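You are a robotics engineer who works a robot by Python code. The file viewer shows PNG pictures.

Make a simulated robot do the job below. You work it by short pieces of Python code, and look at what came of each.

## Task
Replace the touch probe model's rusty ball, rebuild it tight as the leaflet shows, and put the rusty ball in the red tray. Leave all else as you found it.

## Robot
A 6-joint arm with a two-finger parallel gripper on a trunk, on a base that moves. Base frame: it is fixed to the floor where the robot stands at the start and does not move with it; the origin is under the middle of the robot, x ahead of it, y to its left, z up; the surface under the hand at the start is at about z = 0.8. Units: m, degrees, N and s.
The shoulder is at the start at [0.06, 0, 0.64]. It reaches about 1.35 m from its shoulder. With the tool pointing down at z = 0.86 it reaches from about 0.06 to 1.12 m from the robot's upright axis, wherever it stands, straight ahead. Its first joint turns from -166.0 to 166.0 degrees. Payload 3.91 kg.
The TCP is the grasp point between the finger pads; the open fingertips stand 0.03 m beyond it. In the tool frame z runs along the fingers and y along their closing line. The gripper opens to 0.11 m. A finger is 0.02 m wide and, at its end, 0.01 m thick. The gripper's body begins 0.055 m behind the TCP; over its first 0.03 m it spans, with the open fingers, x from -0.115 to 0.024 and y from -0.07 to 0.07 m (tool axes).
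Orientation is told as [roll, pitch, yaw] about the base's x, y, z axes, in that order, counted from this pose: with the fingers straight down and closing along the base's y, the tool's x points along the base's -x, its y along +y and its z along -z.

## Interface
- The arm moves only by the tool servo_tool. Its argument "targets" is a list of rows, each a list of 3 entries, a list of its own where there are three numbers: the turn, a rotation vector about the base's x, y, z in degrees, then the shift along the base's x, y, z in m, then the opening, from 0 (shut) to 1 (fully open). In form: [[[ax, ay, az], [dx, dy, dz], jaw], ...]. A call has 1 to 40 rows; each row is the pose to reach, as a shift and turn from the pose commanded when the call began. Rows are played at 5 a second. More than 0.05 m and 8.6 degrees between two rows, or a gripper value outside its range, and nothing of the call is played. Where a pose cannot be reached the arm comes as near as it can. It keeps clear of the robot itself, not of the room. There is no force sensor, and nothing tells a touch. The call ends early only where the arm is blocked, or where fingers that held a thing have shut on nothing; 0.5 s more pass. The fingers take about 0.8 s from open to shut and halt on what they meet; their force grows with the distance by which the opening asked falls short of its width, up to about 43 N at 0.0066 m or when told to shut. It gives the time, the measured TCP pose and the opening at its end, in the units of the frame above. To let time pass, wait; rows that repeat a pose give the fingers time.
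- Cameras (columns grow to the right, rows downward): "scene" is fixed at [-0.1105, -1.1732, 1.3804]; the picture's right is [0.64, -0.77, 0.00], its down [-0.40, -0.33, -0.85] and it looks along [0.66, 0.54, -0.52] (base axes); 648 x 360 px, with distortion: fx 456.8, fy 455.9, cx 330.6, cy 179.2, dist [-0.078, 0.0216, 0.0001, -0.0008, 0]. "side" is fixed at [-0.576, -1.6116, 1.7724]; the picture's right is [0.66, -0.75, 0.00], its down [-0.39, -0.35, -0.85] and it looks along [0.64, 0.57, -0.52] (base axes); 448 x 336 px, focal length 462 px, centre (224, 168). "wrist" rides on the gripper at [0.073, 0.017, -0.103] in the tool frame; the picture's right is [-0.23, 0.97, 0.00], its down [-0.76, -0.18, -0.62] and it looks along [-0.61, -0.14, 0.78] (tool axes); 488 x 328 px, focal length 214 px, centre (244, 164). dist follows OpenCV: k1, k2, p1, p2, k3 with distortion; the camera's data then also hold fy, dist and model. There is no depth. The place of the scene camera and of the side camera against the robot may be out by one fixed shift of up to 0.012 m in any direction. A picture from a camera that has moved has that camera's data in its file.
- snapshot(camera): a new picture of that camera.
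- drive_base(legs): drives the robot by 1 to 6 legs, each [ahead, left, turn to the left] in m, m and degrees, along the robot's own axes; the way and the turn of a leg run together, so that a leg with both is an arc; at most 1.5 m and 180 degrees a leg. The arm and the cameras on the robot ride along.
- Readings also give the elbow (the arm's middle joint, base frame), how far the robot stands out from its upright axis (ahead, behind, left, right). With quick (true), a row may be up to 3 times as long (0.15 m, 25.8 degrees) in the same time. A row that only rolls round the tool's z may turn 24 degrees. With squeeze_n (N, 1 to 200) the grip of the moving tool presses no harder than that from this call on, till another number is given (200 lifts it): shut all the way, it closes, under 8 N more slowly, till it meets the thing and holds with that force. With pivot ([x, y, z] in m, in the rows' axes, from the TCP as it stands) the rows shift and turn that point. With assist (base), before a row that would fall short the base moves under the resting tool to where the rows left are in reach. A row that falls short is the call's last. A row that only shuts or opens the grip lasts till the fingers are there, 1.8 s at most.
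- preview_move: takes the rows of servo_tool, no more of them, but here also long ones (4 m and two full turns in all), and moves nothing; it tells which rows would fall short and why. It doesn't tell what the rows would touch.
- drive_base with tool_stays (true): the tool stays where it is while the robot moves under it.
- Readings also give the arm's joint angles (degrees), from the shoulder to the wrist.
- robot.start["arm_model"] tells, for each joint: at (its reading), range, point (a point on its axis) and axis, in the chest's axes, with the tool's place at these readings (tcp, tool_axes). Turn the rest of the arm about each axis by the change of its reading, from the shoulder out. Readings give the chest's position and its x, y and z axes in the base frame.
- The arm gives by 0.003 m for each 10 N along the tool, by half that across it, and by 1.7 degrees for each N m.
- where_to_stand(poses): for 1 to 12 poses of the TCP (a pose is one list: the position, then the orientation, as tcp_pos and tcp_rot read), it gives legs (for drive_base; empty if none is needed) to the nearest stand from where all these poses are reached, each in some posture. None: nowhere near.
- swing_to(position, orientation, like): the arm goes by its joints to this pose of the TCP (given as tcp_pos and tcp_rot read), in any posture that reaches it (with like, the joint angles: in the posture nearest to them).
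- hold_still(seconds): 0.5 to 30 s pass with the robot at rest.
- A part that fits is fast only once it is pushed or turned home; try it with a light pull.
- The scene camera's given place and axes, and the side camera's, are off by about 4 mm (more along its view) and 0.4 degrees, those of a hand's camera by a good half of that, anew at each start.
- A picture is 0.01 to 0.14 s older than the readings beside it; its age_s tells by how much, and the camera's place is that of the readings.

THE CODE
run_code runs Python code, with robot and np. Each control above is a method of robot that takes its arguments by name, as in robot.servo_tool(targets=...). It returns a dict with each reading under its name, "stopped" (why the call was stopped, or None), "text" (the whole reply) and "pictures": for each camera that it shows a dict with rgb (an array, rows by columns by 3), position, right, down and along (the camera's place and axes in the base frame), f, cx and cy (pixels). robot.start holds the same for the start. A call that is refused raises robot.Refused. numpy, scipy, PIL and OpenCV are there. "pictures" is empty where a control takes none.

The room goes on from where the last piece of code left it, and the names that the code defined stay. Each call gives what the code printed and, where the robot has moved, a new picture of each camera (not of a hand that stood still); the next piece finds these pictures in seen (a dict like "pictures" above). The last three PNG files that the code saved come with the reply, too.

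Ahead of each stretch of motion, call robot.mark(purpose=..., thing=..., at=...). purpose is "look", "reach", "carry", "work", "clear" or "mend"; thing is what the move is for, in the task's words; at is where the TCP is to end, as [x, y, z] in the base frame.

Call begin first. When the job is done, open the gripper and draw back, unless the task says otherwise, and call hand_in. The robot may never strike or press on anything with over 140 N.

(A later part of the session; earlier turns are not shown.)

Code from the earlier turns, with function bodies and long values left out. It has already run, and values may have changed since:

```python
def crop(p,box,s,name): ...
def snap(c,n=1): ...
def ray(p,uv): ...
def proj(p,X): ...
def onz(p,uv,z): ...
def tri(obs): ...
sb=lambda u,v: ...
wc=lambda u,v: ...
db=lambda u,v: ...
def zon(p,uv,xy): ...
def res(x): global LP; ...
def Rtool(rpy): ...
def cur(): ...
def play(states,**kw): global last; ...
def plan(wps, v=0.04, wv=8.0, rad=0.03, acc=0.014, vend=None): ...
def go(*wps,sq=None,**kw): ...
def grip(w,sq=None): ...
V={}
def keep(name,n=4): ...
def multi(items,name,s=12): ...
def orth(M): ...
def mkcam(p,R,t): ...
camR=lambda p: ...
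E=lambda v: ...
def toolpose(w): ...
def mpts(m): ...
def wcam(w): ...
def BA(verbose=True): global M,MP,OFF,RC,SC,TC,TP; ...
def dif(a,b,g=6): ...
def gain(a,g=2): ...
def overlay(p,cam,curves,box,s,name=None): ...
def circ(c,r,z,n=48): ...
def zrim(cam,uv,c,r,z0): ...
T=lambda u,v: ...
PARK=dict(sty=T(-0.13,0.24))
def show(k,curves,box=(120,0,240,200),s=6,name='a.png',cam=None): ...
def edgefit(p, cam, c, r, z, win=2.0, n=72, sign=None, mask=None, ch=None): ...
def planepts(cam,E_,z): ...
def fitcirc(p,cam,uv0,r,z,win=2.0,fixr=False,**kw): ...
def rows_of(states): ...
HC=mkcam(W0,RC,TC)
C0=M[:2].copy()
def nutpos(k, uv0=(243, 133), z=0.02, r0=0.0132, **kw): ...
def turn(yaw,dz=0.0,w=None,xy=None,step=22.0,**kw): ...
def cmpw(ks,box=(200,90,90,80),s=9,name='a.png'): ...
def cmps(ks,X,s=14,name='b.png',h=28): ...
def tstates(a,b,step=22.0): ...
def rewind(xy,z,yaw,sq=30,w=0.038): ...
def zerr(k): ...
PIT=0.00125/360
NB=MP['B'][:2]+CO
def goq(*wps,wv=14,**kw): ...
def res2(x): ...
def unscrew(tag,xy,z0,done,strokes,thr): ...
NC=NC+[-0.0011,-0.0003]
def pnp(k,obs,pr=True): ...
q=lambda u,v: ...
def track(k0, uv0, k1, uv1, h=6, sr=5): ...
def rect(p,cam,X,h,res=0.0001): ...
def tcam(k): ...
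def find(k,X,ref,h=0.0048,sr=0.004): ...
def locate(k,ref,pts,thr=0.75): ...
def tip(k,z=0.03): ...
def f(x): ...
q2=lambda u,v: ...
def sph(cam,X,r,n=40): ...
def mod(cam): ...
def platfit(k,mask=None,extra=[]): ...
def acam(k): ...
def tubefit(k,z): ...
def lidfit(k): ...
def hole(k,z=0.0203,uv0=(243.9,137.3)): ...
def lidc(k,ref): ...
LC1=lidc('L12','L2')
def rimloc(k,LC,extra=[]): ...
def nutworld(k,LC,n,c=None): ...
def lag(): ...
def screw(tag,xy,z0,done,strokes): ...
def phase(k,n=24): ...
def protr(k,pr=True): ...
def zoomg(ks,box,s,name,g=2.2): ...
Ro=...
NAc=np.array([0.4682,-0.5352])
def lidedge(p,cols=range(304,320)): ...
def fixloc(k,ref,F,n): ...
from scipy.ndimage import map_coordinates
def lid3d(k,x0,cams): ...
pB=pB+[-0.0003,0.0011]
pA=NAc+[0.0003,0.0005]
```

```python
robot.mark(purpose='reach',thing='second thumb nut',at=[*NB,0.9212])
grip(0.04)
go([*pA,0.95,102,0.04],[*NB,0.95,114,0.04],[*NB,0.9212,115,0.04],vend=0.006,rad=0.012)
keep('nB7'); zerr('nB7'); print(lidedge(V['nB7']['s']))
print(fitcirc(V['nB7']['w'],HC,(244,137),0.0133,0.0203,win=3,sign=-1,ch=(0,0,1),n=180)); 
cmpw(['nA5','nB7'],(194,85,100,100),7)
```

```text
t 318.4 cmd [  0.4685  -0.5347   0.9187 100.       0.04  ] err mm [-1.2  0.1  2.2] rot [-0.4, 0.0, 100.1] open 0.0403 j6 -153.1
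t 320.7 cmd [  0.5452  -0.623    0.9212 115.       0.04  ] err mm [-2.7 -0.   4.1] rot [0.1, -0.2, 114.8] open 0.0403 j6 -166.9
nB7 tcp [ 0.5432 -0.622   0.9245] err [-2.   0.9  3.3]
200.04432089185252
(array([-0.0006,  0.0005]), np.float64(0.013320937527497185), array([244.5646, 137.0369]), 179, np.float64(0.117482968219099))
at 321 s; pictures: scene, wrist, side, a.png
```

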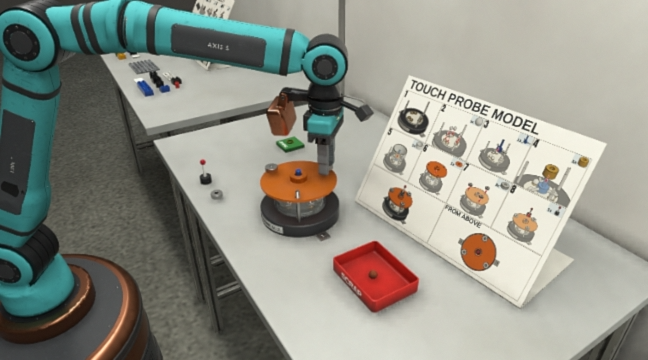

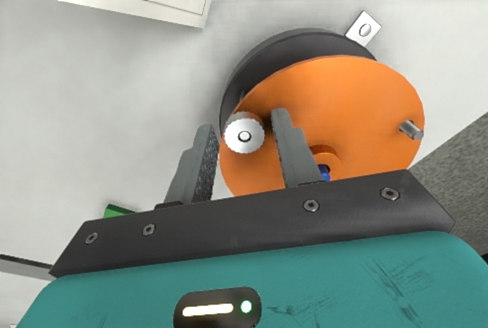

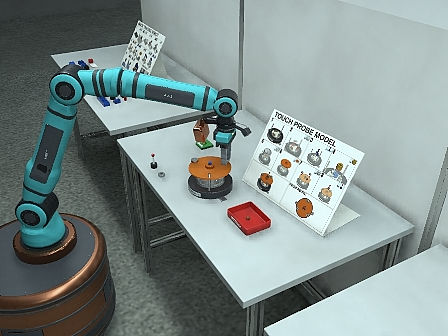

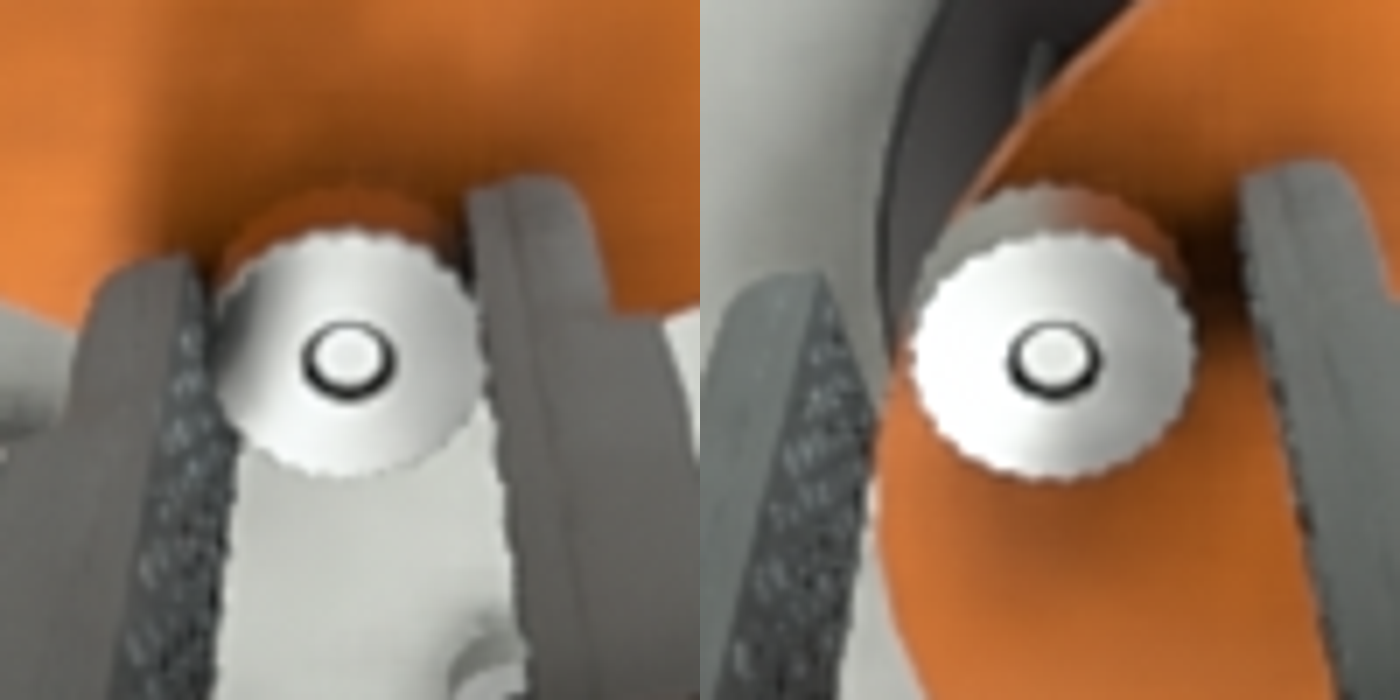

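```python
robot.mark(purpose='work',thing='second thumb nut',at=[*NB,0.9175])
grip(0,sq=30)
turn(-215,-330*PIT-0.001); keep('sB_330',2); zerr('sB_330'); print(lag())
done=screw('B',NB,0.9175,330,[(115,-215)])
for k in ['nB7','gB_330']: protr(k)
print([round(lidedge(V[k]['s']),2) for k in ['sB_330','sB_660']])
zoomg(['sA_330','sB_330','sA_660','sB_660'],(219,108,50,52),9,'a.png',1.7)
```

```text
t 321.7 cmd [  0.5452  -0.623    0.9212 115.       0.    ] err mm [-3.2 -0.3  4.3] rot [0.1, 0.2, 115.3] open 0.0264 j6 -167.4
t 325.5 cmd [   0.5452   -0.623     0.9191 -215.        0.    ] err mm [-1.3  0.7  3.6] rot [0.2, 0.0, 145.0] open 0.0264 j6 163.0
sB_330 tcp [ 0.5428 -0.6221  0.9226] err [-2.5  0.9  3.6]
0.0
t 329.7 cmd [  0.5452  -0.623    0.9201 115.       0.    ] err mm [-3.   2.4  0.8] rot [-0.1, 0.0, 114.8] open 0.0264 j6 -167.3
t 333.7 cmd [   0.5452   -0.623     0.9185 -215.        0.    ] err mm [-3.2  1.3  1.7] rot [0.1, -0.1, 145.1] open 0.0264 j6 162.7
sB_660 tcp [ 0.5421 -0.6213  0.9201] err [-3.1  1.6  1.7]
lag 0.1
nB7 stud [244.58 136.11] 3.08 48 nut [245.23 136.77] 57 protrusion mm -1.0
gB_330 stud [243.58 137.8 ] 3.12 48 nut [244.   137.64] 54 protrusion mm 0.09
[np.float64(200.03), np.float64(200.04)]
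at 334 s; pictures: scene, wrist, side, a.png
```

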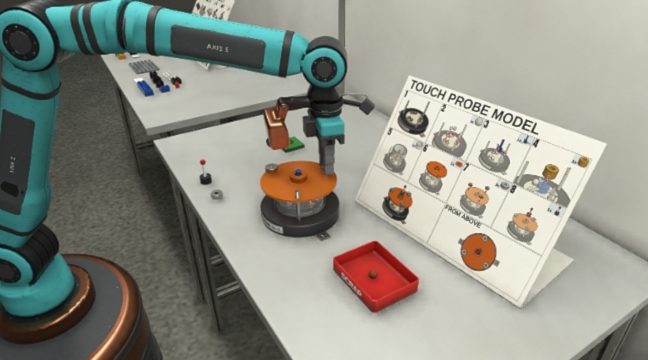

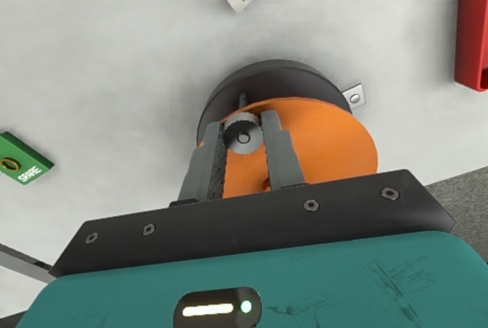

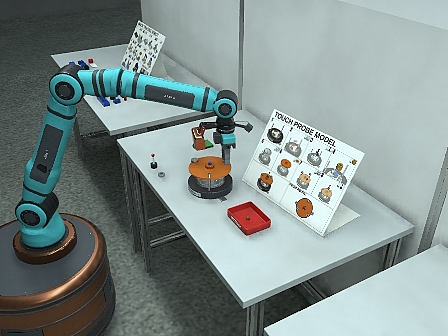

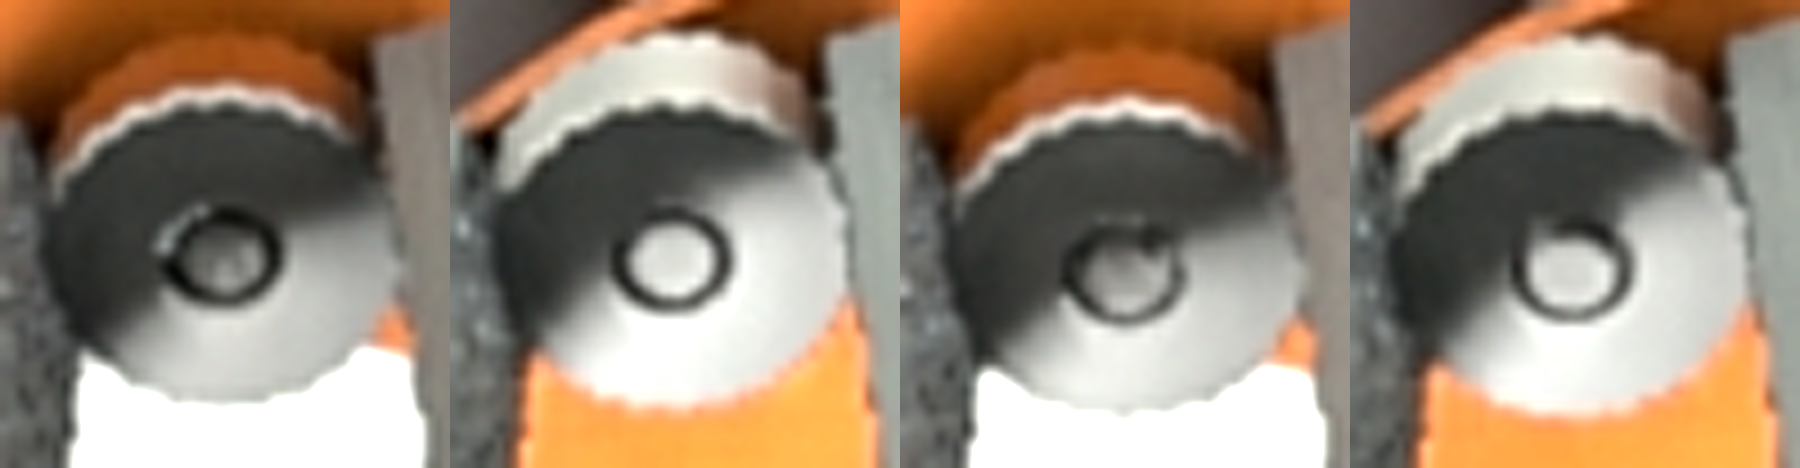

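```python
done=screw('B',NB,0.9175,660,[(115,-215),(115,5)])
for k in ['gB_660','gB_990','B_330','B_660','B_990']: protr(k)
print([round(lidedge(V[k]['s']),2) for k in ['sB_990','sB_1100']])
zoomg(['sB_990','gB_990','sB_1100'],(219,108,50,52),11,'a.png',1.2)
```

```text
t 337.9 cmd [  0.5452  -0.623    0.919  115.       0.    ] err mm [-2.8  1.1  1.5] rot [0.0, 0.1, 115.2] open 0.0265 j6 -167.3
t 341.7 cmd [   0.5452   -0.623     0.9173 -215.        0.    ] err mm [-2.1  1.9  2. ] rot [0.1, -0.1, 144.8] open 0.0265 j6 163.0
sB_990 tcp [ 0.5427 -0.621   0.9192] err [-2.5  2.   1.9]
lag -0.2
t 346.0 cmd [  0.5452  -0.623    0.9178 115.       0.    ] err mm [-2.7  1.7  3. ] rot [-0.2, 0.1, 115.0] open 0.0265 j6 -167.4
t 347.7 cmd [ 0.5452 -0.623   0.9169  5.      0.    ] err mm [-2.1  1.5  3.3] rot [0.0, 0.1, 5.3] open 0.0265 j6 -57.5
sB_1100 tcp [ 0.5431 -0.6215  0.9198] err [-2.1  1.5  2.9]
lag 0.3
gB_660 stud [243.74 138.82] 3.17 48 nut [244.33 137.9 ] 52 protrusion mm 1.02
gB_990 stud [243.64 138.29] 3.05 48 nut [244.37 136.96] 56 protrusion mm 1.51
B_330 stud [243.78 138.31] 3.11 48 nut [244.25 137.54] 54 protrusion mm 0.86
B_660 stud [243.81 137.77] 3.11 48 nut [244.45 137.64] 54 protrusion mm 0.0
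B_990 stud [243.97 138.28] 3.12 48 nut [244.58 138.54] 50 protrusion mm -0.49
[np.float64(200.03), np.float64(200.17)]
at 348 s; pictures: scene, wrist, side, a.png
```

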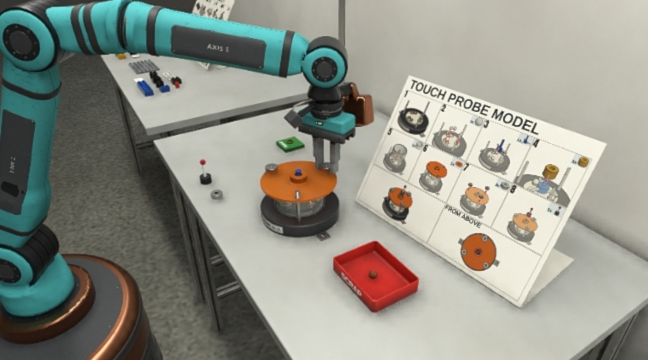

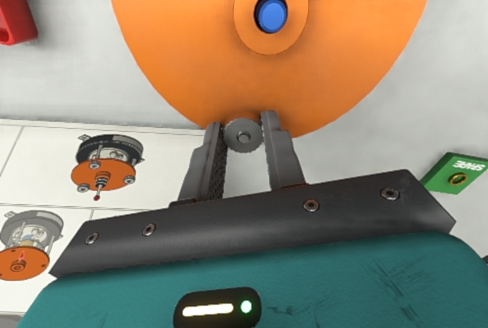

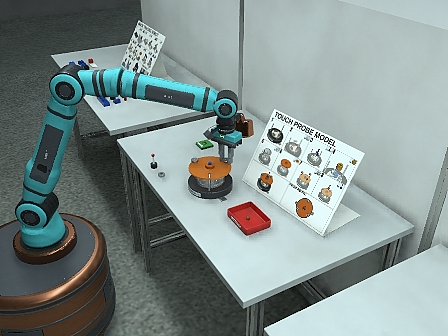

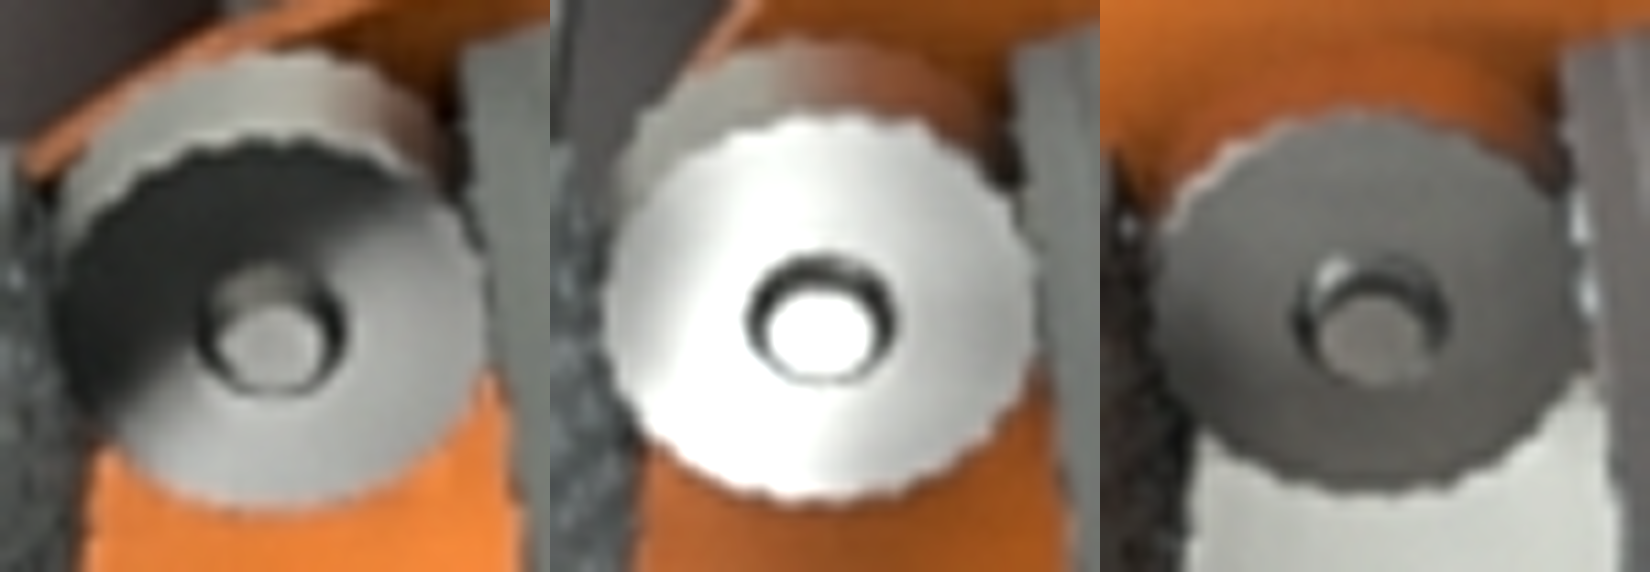

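```python
def lidedge2(p,cols=range(276,290)): return lidedge(p,cols)
def state(k):
    w=V[k]['w']; R,t=toolpose(w); l2=Ro.from_matrix(R@Rtool([0,0,w['cmd'][3]]).T).as_rotvec(degrees=True)[2]
    print(k,'open',w['open'],'lag',round(((w['rot'][2]-w['cmd'][3]+180)%360)-180,2),round(l2,2),'lid',round(lidedge(V[k]['s']),2),round(lidedge2(V[k]['s']),2))
turn(-15,0.0,step=12); keep('sB_1120')
for k in ['A3','nA3','nB3','nB7','sB_990','sB_1100','sB_1120']: state(k)
zoomg(['sB_1100','sB_1120'],(219,108,50,52),16,'a.png',1.3)
```

```text
t 349.0 cmd [  0.5452  -0.623    0.9169 -15.       0.    ] err mm [-2.4  1.6  2.5] rot [-0.1, 0.0, -15.0] open 0.0268 j6 -37.1
A3 open 0.0265 lag 0.2 0.25 lid 200.15 200.79
nA3 open 0.0262 lag 0.0 0.17 lid 200.14 200.8
nB3 open 0.0263 lag -0.1 -0.08 lid 194.47 197.47
nB7 open 0.0403 lag -0.2 -0.21 lid 200.04 200.79
sB_990 open 0.0265 lag -0.2 -0.07 lid 200.03 200.79
sB_1100 open 0.0265 lag 0.3 0.38 lid 200.17 200.86
sB_1120 open 0.0268 lag 0.0 0.1 lid 200.18 200.86
at 349 s; pictures: scene, wrist, side, a.png
```

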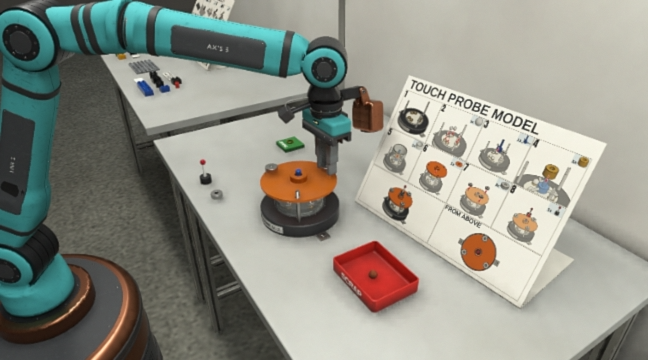

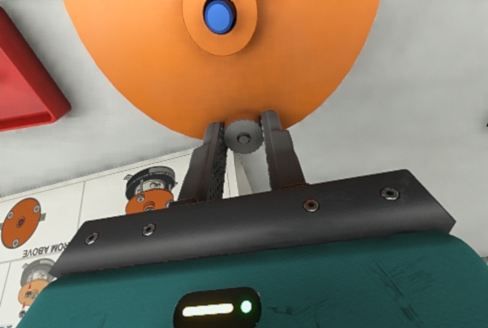

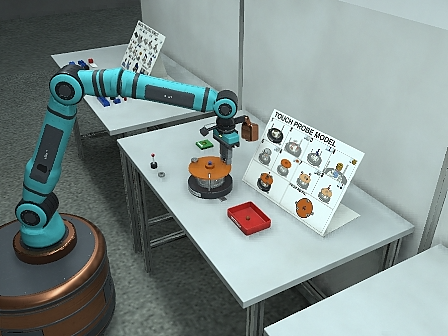

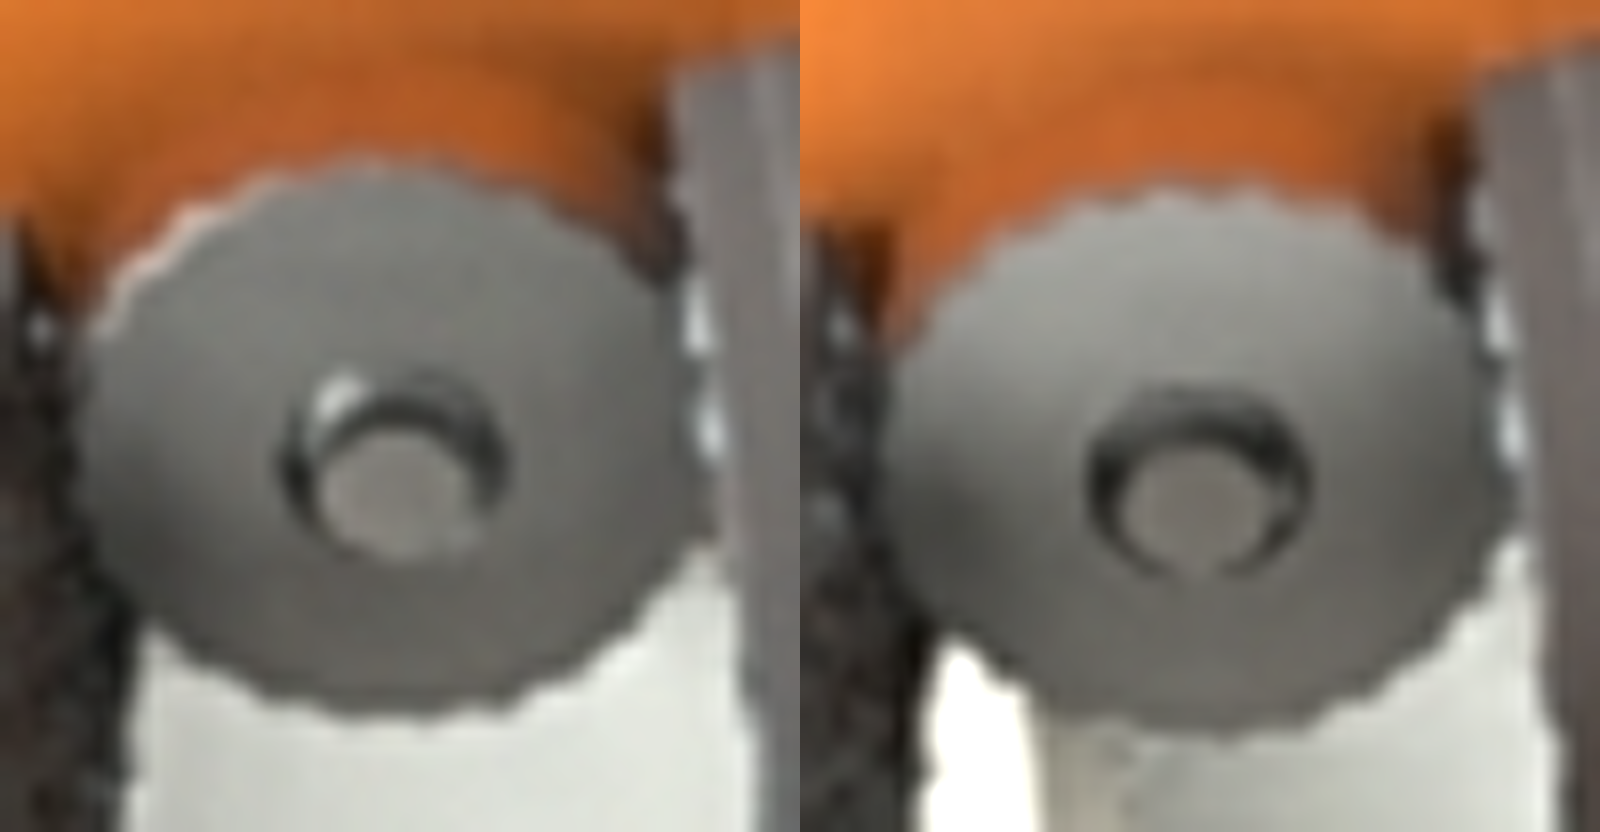

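```python
turn(-23,0.0,step=8); keep('sB_1128'); state('sB_1128')
def kphase(k):
    w=V[k]['w']; c,r,uv,n,e=fitcirc(w,HC,(244,137),0.0133,0.0203,win=2.5,sign=-1,ch=(0,0,1),n=180,fixr=True,mask=lambda q:q[1]<131)
    a=np.radians(np.arange(-38,52,1.0)); I=0
    for r in (0.0129,0.0133,0.0137):
        P=proj(HC,np.c_[c[0]+r*np.cos(a),c[1]+r*np.sin(a),np.full(len(a),0.0203)])-0.5; I=I+map_coordinates(w['rgb'].astype(float)@[0,1,1],[P[:,1],P[:,0]],order=3)
    z=((I-np.polyval(np.polyfit(a,I,4),a))*np.exp(-24j*a)).mean(); return round(np.degrees(np.angle(z))/24,1),round(abs(z),1)
for k in ['gB_990','sB_1100','sB_1120','sB_1128']: print(k,kphase(k))
zoomg(['sB_1120','sB_1128'],(219,108,50,52),16,'a.png',1.3)
```

```text
t 349.9 cmd [  0.5452  -0.623    0.9169 -23.       0.    ] err mm [-2.   1.5  2.3] rot [-0.2, 0.0, -22.6] open 0.0267 j6 -29.5
sB_1128 open 0.0267 lag 0.4 0.48 lid 200.19 200.86
gB_990 (np.float64(-5.7), np.float64(33.7))
sB_1100 (np.float64(5.6), np.float64(18.5))
sB_1120 (np.float64(7.3), np.float64(22.0))
sB_1128 (np.float64(0.7), np.float64(20.7))
at 350 s; pictures: scene, wrist, side, a.png
```

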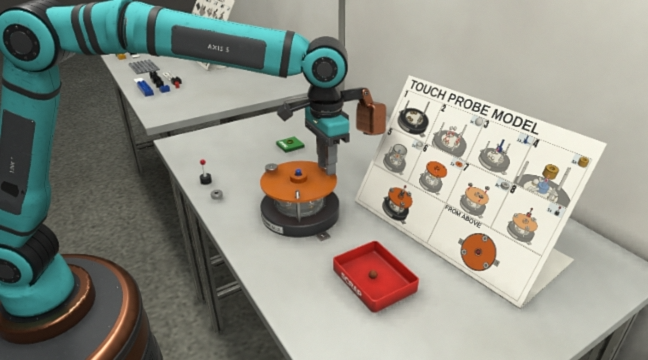

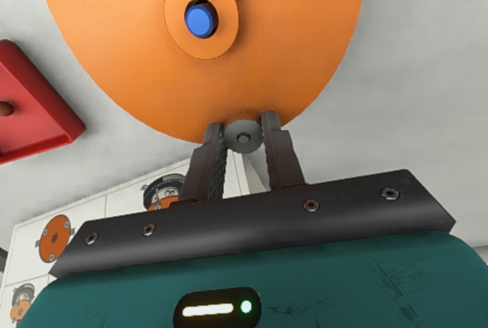

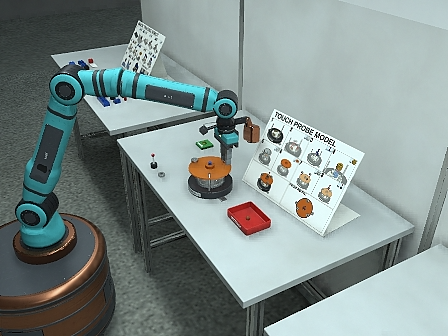

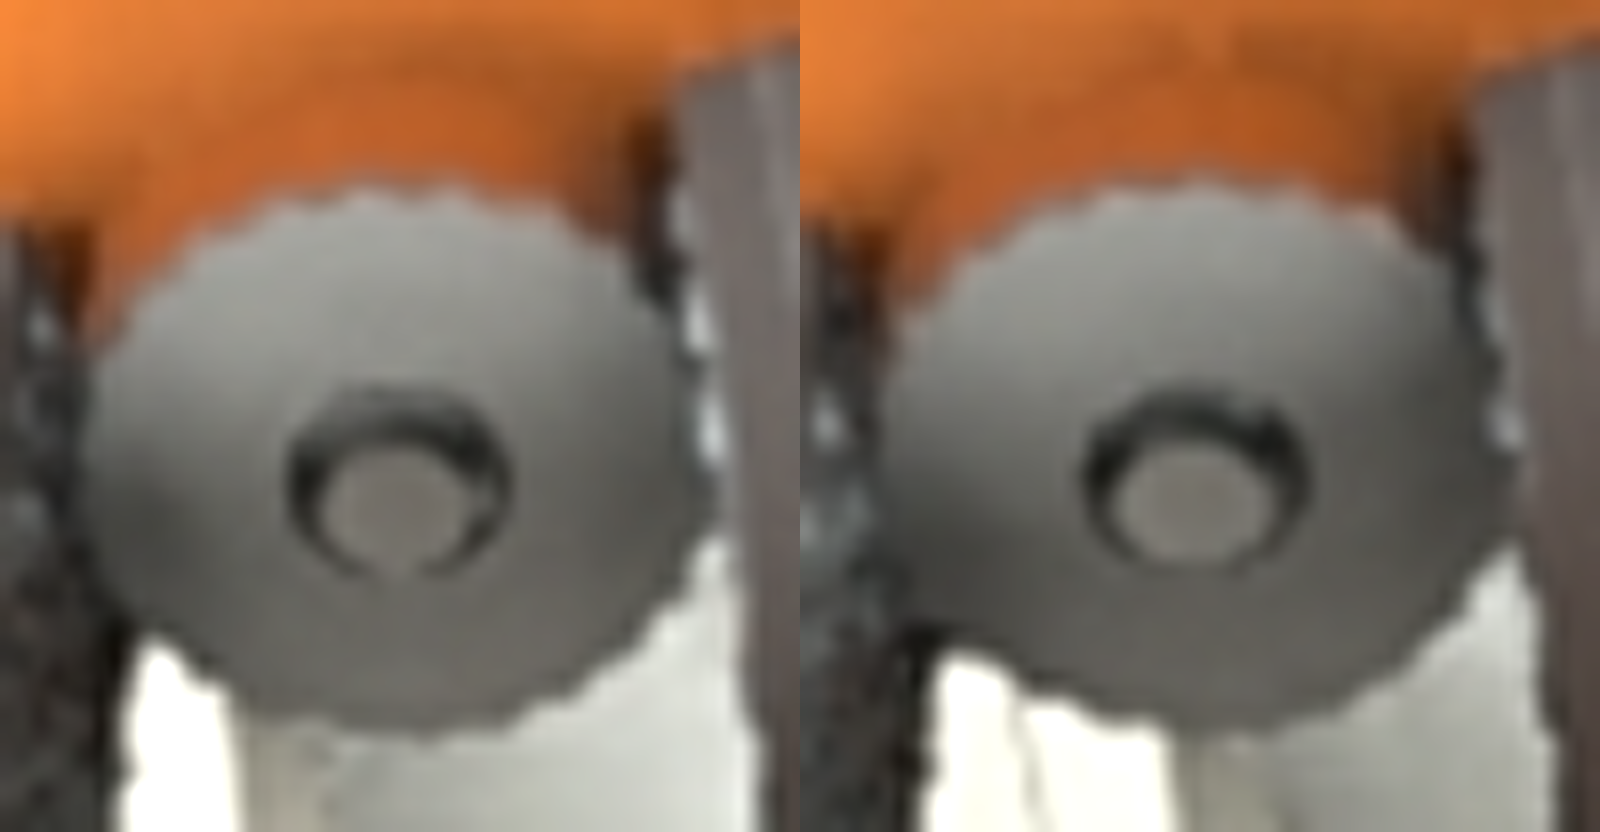

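```python
c_=PARK['C']
robot.mark(purpose='clear',thing='second thumb nut',at=[*NB,0.955])
grip(0.044)
robot.mark(purpose='reach',thing='third thumb nut',at=[*c_,0.8296])
go([*NB,0.957,-21,0.044],[*c_,0.957,40,0.044],[*c_,0.90,45,0.044],[*c_,0.8296,45,0.044],vend=0.008,rad=[0.014,0.03,0.03])
keep('nC1'); cc,off=hole('nC1'); zerr('nC1'); cmpw(['C_rel','nC1'],(194,85,100,100),6)
```

```text
t 350.5 cmd [  0.5452  -0.623    0.9169 -23.       0.044 ] err mm [-2.9  2.7  1.3] rot [0.2, 0.0, -23.2] open 0.0446 j6 -29.1
t 354.1 cmd [ 0.4072 -0.4063  0.8296 45.      0.044 ] err mm [-1.3  0.6  1.2] rot [-0.1, 0.1, 45.0] open 0.0446 j6 -94.4
nC1 hole uv [243.4 136.2] tool [ 0.21 -0.13] r 4.46 world [-0.06 -0.24] 48 0.06
nC1 tcp [ 0.4059 -0.4054  0.8312] err [-1.3  1.   1.6]
at 354 s; pictures: scene, wrist, side, a.png
```

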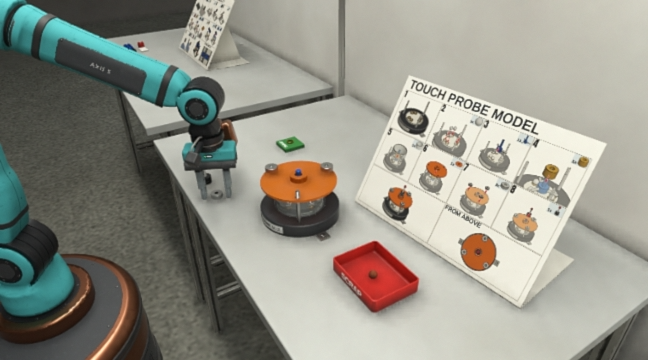

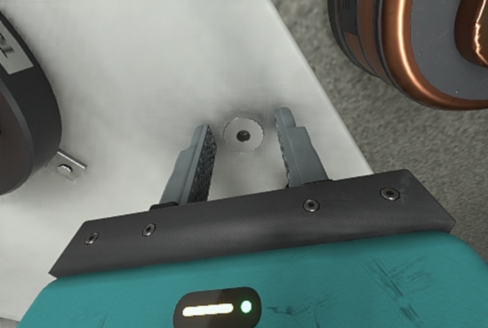

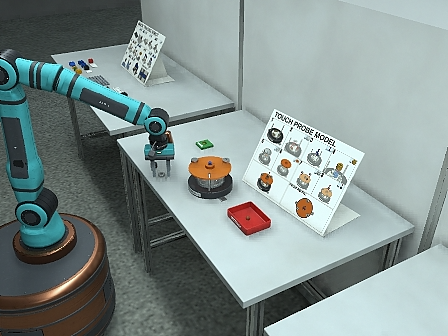

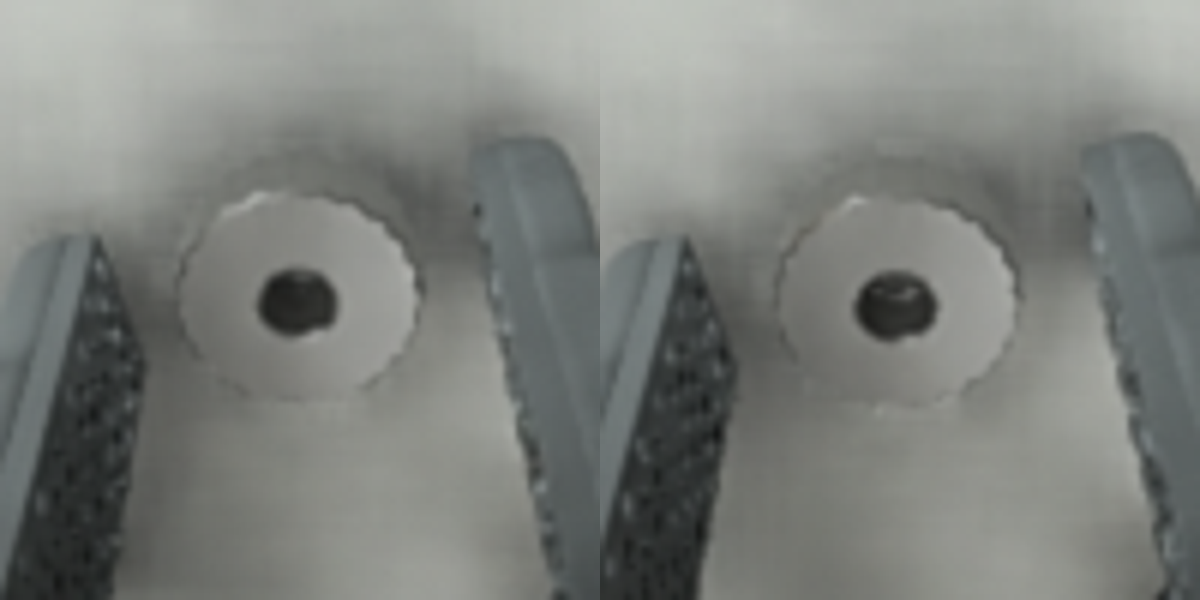

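```python
grip(0,sq=30)
robot.mark(purpose='carry',thing='third thumb nut',at=[*NC,0.9205])
go([*c_,0.9,45,0],[*c_,0.958,52,0],[*NC,0.962,106,0],[*NC,0.9355,108,0],vend=0.008)
keep('nC3'); dd=nutworld('nC3',LC1,'C'); zerr('nC3')
for k in ['C_330','C_660','C_990']:
    cam=rimloc(k,LC1); ct,rt,uvt,n,e=fitcirc(V[k]['w'],cam,(244,138.2),0.0030,0.902,win=1.6,sign=-1,n=48); print(k,V[k]['w']['cmd'],'stud',np.round((ct-MP['C'][:2])*1000,2),rt,uvt,n)
multi([(V[k]['w'],(0,0,488,200)) for k in ['C_990','nC3']],'a.png',2)
```

```text
t 355.1 cmd [ 0.4072 -0.4063  0.8296 45.      0.    ] err mm [-0.9  0.5  0.9] rot [0.0, 0.2, 44.8] open 0.0267 j6 -94.4
t 358.5 cmd [  0.4296  -0.6461   0.9355 108.       0.    ] err mm [-2.1  1.8  3.1] rot [-0.1, -0.1, 107.7] open 0.0267 j6 -168.2
nC3 hole uv [243.6 136.7] tool [-0.13 -0.05] r 4.38 world [0.01 0.14] 48 0.05
nC3 nut top [ 0.4283 -0.6445  0.9183] minus rod mm [ 0.27 -0.36 18.55]
nC3 tcp [ 0.4276 -0.6445  0.9384] err [-2.   1.6  2.9]
C_330 [  0.4296  -0.6461   0.9204 108.       0.    ] stud [-0.55  0.64] 0.003100269919305866 [243.6294 137.9682] 48
C_660 [  0.4296  -0.6461   0.9236 108.       0.    ] stud [-0.61  0.53] 0.0031255906451210106 [243.7612 136.8684] 48
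C_990 [  0.4296  -0.6461   0.9247 108.       0.    ] stud [-0.52  0.84] 0.003119844263658251 [243.9144 137.2455] 48
at 359 s; pictures: scene, wrist, side, a.png
```

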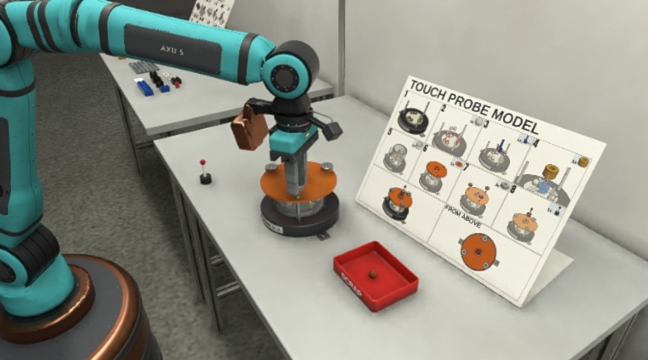

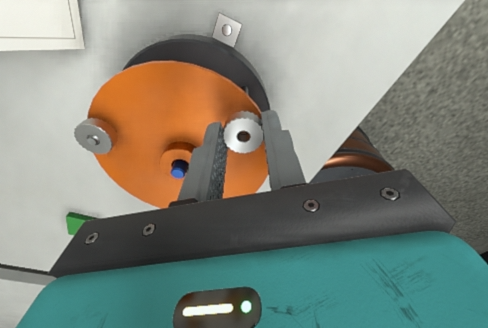

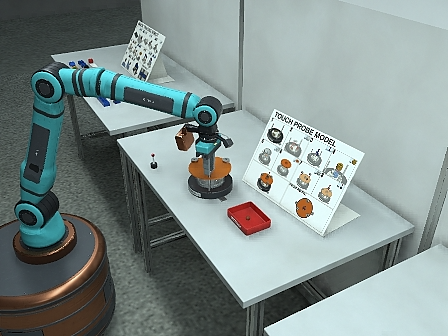

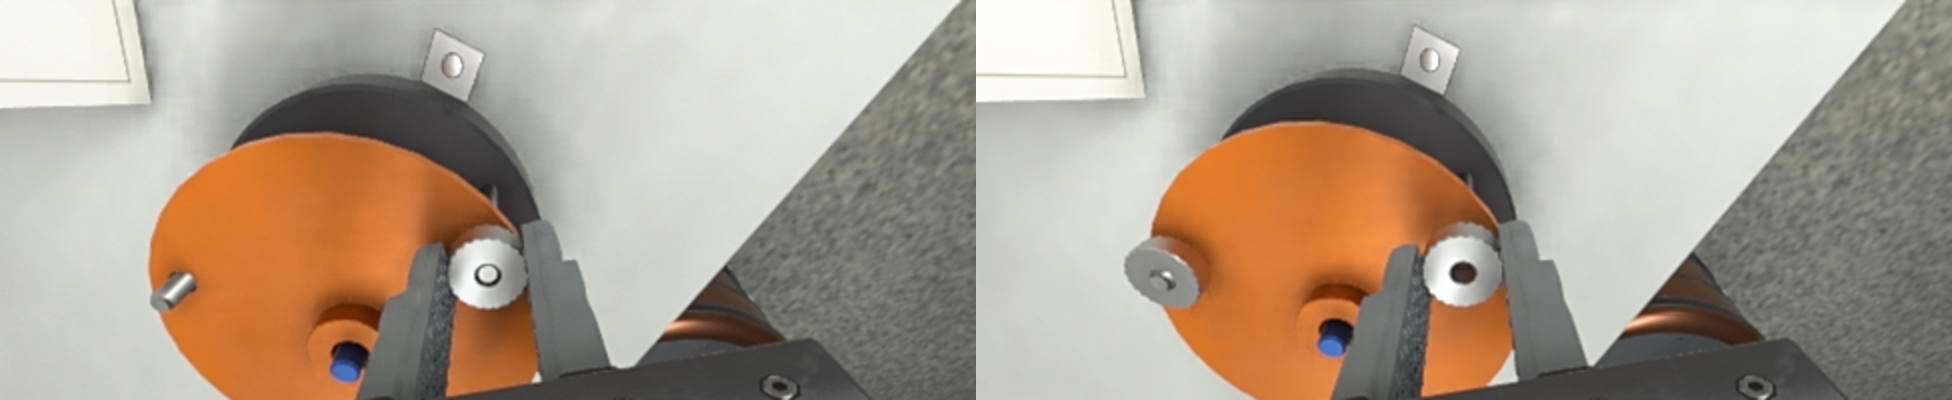

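```python
cr=tcam('C_990')
FC=[(onz(cr,uv,z),np.array(uv,float),h) for uv,z,h in [((226,32),0.803,13),((172.6,185.5),0.909,6),((68,45),0.803,12)]]
d=fixloc('nC3','C_990',FC,'C'); SCt=np.array([*ct,0.902]); R,t=TP['nC3']; print(R.T@(SCt-t))
print(fitcirc(V['nC3']['w'],tcam('nC3'),(178,172.5),0.0055,0.909,win=2,sign=-1,ch=(-1,0,1),n=60,mask=lambda q:q[1]>171))
print(fitcirc(V['C_990']['w'],cr,(172.6,185.5),0.0055,0.909,win=2,sign=-1,ch=(-1,0,1),n=60,mask=lambda q:q[1]>184))
```

```text
[226.7  29.4] 0.92 | [177.8 173. ] 0.98 | [77.5 42.2] 0.94 | 
nC3 tcp [ 0.4279 -0.6447  0.9383] tip [ 0.4279 -0.6446  0.9083] tip-cmd [-1.7  1.4  2.8] rpy [ -0.08  -0.15 107.81] res [ 0.16 -0.14 -0.17 -0.08  0.    0.22]
nC3 hole uv [243.6 136.7] tool [-0.13 -0.05] r 4.38 world [0.01 0.14] 48 0.05
nut minus rod mm [-0.07 -0.35 18.33]
[-0.0014  0.      0.0363]
(array([ 0.4784, -0.5998]), np.float64(0.00524308929085562), array([177.4894, 173.6624]), 41, np.float64(0.08296990103269335))
(array([ 0.4785, -0.5997]), np.float64(0.005253612554829561), array([172.3071, 186.2619]), 37, np.float64(0.09512643754883057))
at 359 s; pictures: none, as the robot has not moved
```

```python
pC=NC+[-0.0005,0.0014]
play([[*pC,0.9345,108,0],[*pC,0.9328,108,0],[*pC,0.931,108,0],[*pC,0.929,108,0],[*pC,0.927,108,0]])
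keep('nC4'); d=fixloc('nC4','C_990',FC,'C'); R,t=TP['nC4']; print(R.T@(SCt-t))
if d[2]<0.0112:
    go([*pC,0.921,108,0],v=0.003,acc=0.002)
    keep('nC5'); d=fixloc('nC5','C_990',FC,'C'); protr('nC5'); cmpw(['C_990','nC5'],(194,85,100,100),6)
```

```text
t 359.9 cmd [  0.4291  -0.6447   0.927  108.       0.    ] err mm [-1.4  1.8  1.3] rot [-0.1, -0.1, 107.6] open 0.0267 j6 -168.2
[225.8  29. ] 0.97 | [174.6 179.5] 0.99 | [70.8 42.9] 0.96 | 
nC4 tcp [ 0.4277 -0.6433  0.9291] tip [ 0.4277 -0.6432  0.8991] tip-cmd [-1.4  1.5  2.1] rpy [ -0.07  -0.12 107.69] res [ 0.14 -0.1  -0.16  0.03 -0.01  0.09]
nC4 hole uv [243.5 136.6] tool [-0.05 -0.11] r 4.3 world [0.09 0.08] 48 0.05
nut minus rod mm [-0.18  1.01  9.12]
[0.     0.0003 0.0271]
t 360.8 cmd [  0.4291  -0.6447   0.921  108.       0.    ] err mm [-1.9  0.9  2.2] rot [-0.1, -0.1, 107.7] open 0.0267 j6 -168.2
[225.4  30.1] 0.98 | [172.5 184.5] 1.0 | [67.2 44. ] 0.99 | 
nC5 tcp [ 0.4275 -0.6436  0.9239] tip [ 0.4276 -0.6435  0.8939] tip-cmd [-1.5  1.2  2.9] rpy [ -0.1   -0.1  107.78] res [ 0.15 -0.05 -0.15 -0.02  0.02  0.1 ]
nC5 hole uv [245.3 136.8] tool [-0.51  1.01] r 3.29 world [-1.12  0.17] 37 0.18
nut minus rod mm [-1.56  0.8   3.86]
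nC5 stud [243.49 135.35] 3.09 48 nut [243.17 136.09] 60 protrusion mm -0.85
at 361 s; pictures: scene, wrist, side, a.png
```

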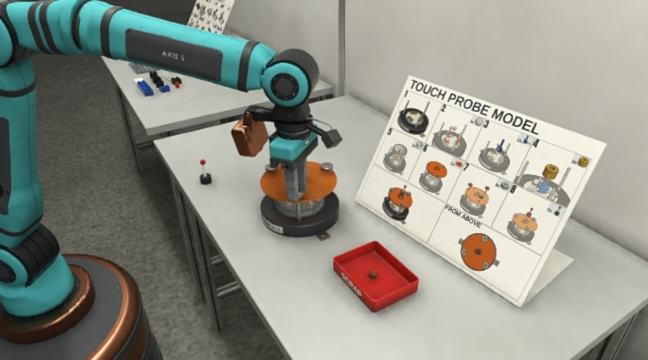

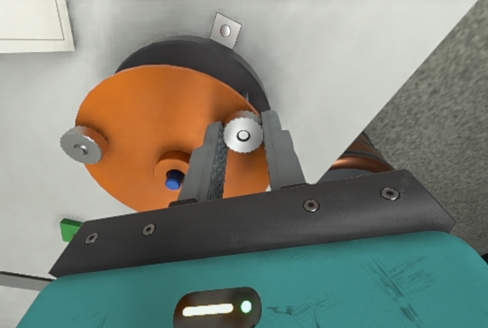

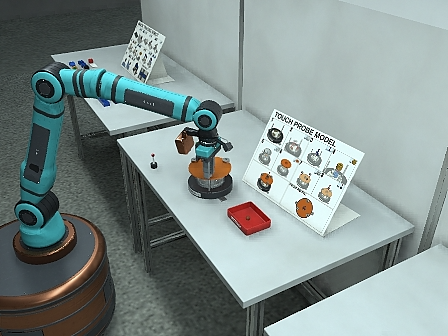

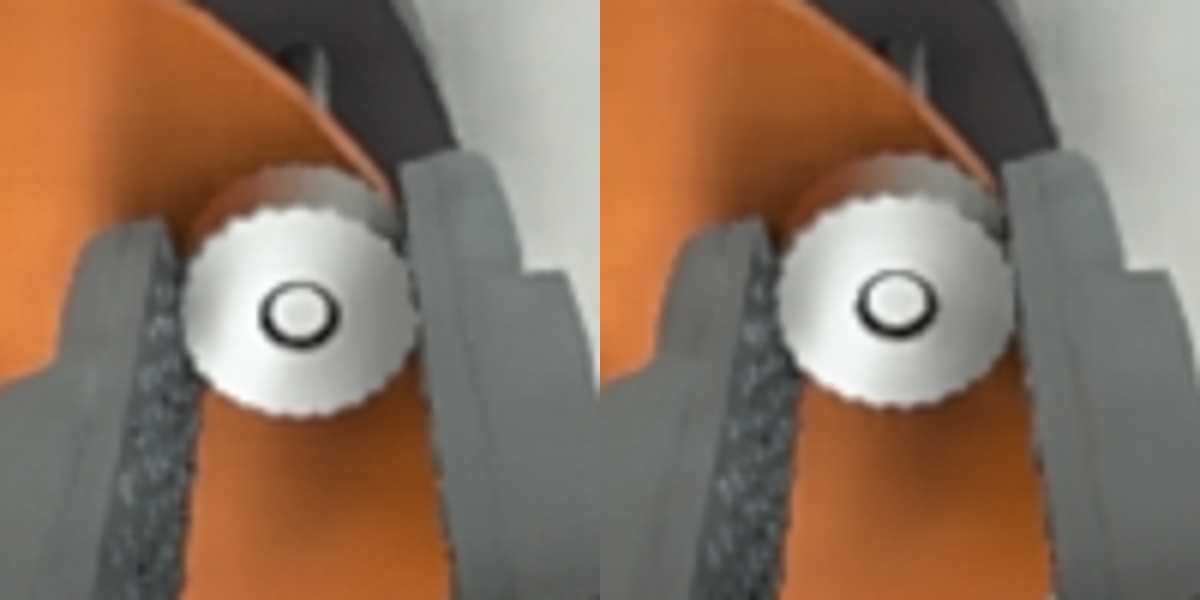

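```python
NC2=NC+[0,0.0006]
robot.mark(purpose='work',thing='third thumb nut',at=[*NC2,0.918])
turn(-222,-330*PIT-0.0005,xy=NC2); keep('sC_330',2); zerr('sC_330'); print(lag())
done=screw('C',NC2,0.918,330,[(108,-222),(108,-222)])
for k in ['gC_330','gC_660']: protr(k)
for k in ['sC_330','sC_660','sC_990']: state(k)
zoomg(['sC_330','sC_660','sC_990'],(219,108,50,52),11,'a.png',1.5)
```

```text
t 364.6 cmd [   0.4296   -0.6455    0.9194 -222.        0.    ] err mm [-2.7  1.5  2.1] rot [0.1, 0.2, 138.3] open 0.0265 j6 161.3
sC_330 tcp [ 0.427  -0.644   0.9217] err [-2.6  1.5  2.4]
0.3
t 369.2 cmd [  0.4296  -0.6455   0.9206 108.       0.    ] err mm [-2.9  1.6  1.1] rot [-0.1, -0.1, 108.1] open 0.0265 j6 -168.6
t 373.0 cmd [   0.4296   -0.6455    0.919  -222.        0.    ] err mm [-2.2  0.5  3.3] rot [0.1, 0.2, 137.9] open 0.0265 j6 161.6
sC_660 tcp [ 0.4273 -0.6445  0.9221] err [-2.3  1.   3.2]
lag -0.1
t 377.2 cmd [  0.4296  -0.6455   0.9195 108.       0.    ] err mm [-2.5  2.4  3.2] rot [-0.2, -0.1, 107.9] open 0.0264 j6 -168.4
t 381.0 cmd [   0.4296   -0.6455    0.9178 -222.        0.    ] err mm [-3.3  1.3  3.3] rot [0.2, 0.1, 138.0] open 0.0264 j6 161.7
sC_990 tcp [ 0.4265 -0.644   0.9212] err [-3.1  1.5  3.3]
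lag 0.0
gC_330 stud [243.73 137.1 ] 3.12 48 nut [243.36 137.25] 55 protrusion mm -0.09
gC_660 stud [243.63 136.81] 3.11 48 nut [243.07 136.24] 59 protrusion mm 0.86
sC_330 open 0.0265 lag 0.3 0.37 lid 200.14 200.82
sC_660 open 0.0265 lag -0.1 0.1 lid 200.13 200.81
sC_990 open 0.0264 lag 0.0 0.12 lid 200.06 200.82
at 381 s; pictures: scene, wrist, side, a.png
```

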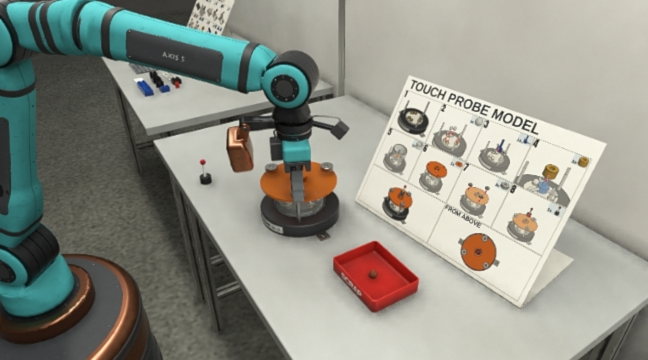

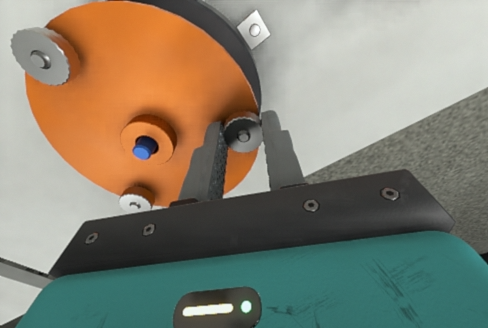

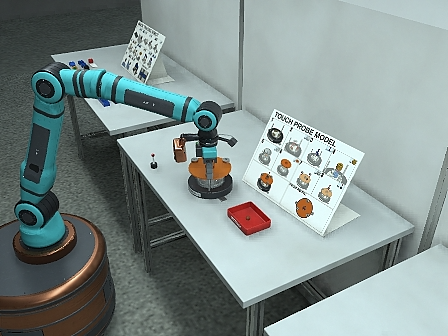

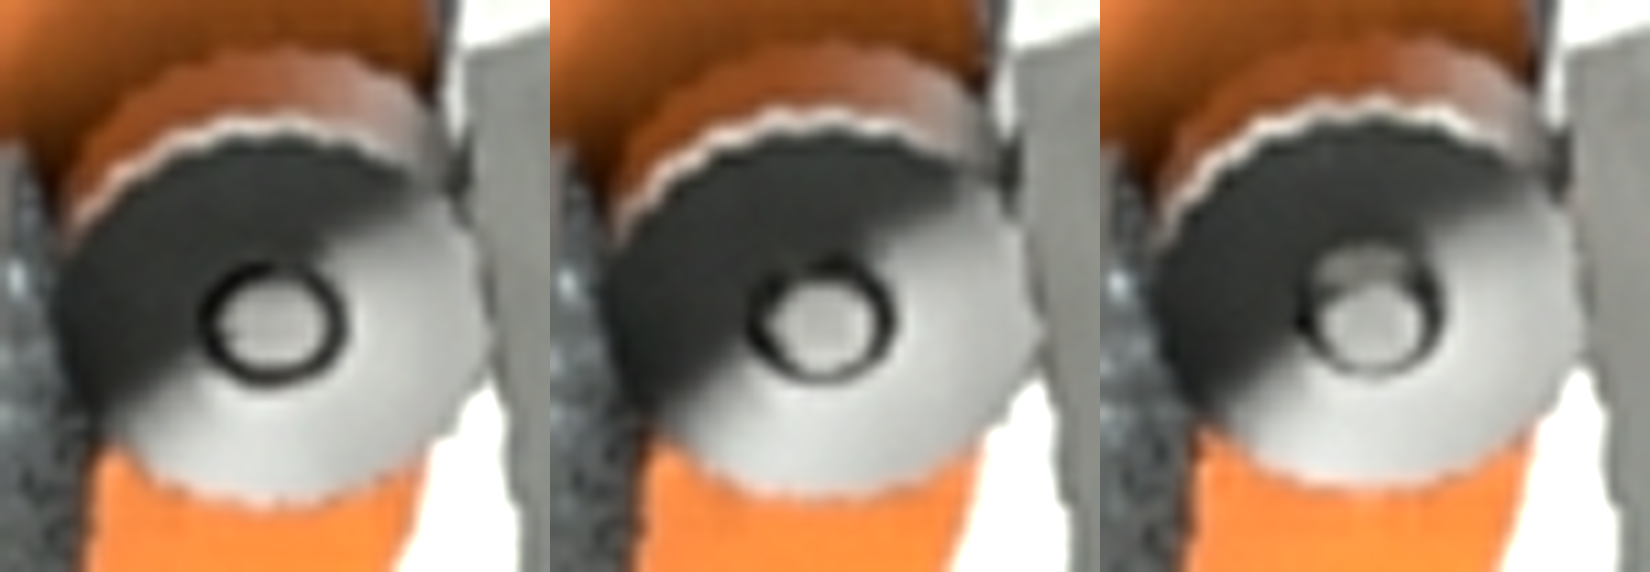

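```python
done=screw('C',NC2,0.9175,990,[(108,-12)])
turn(-20,0.0,step=8); keep('sC_1118')
for k in ['gC_990','sC_1110','sC_1118']: state(k); print(kphase(k))
protr('gC_990')
zoomg(['gC_990','sC_1110','sC_1118'],(219,108,50,52),11,'a.png',1.3)
```

```text
t 385.2 cmd [  0.4296  -0.6455   0.9178 108.       0.    ] err mm [-2.1  1.4  2.3] rot [-0.1, -0.2, 108.1] open 0.0264 j6 -168.6
t 387.2 cmd [  0.4296  -0.6455   0.9169 -12.       0.    ] err mm [-2.2  1.3  3.1] rot [-0.1, -0.1, -11.7] open 0.0264 j6 -48.6
sC_1110 tcp [ 0.428  -0.6449  0.92  ] err [-1.6  0.6  3.1]
lag 0.3
t 388.2 cmd [  0.4296  -0.6455   0.9169 -20.       0.    ] err mm [-2.   1.2  3. ] rot [-0.4, -0.1, -19.5] open 0.0265 j6 -40.7
gC_990 open 0.0264 lag 0.1 0.16 lid 200.54 200.88
(np.float64(-0.9), np.float64(42.7))
sC_1110 open 0.0264 lag 0.3 0.29 lid 200.46 201.35
(np.float64(5.0), np.float64(10.9))
sC_1118 open 0.0265 lag 0.5 0.6 lid 200.15 201.12
(np.float64(-6.9), np.float64(12.8))
gC_990 stud [243.62 138.01] 3.06 48 nut [243.08 136.6 ] 58 protrusion mm 1.93
at 388 s; pictures: scene, wrist, side, a.png
```

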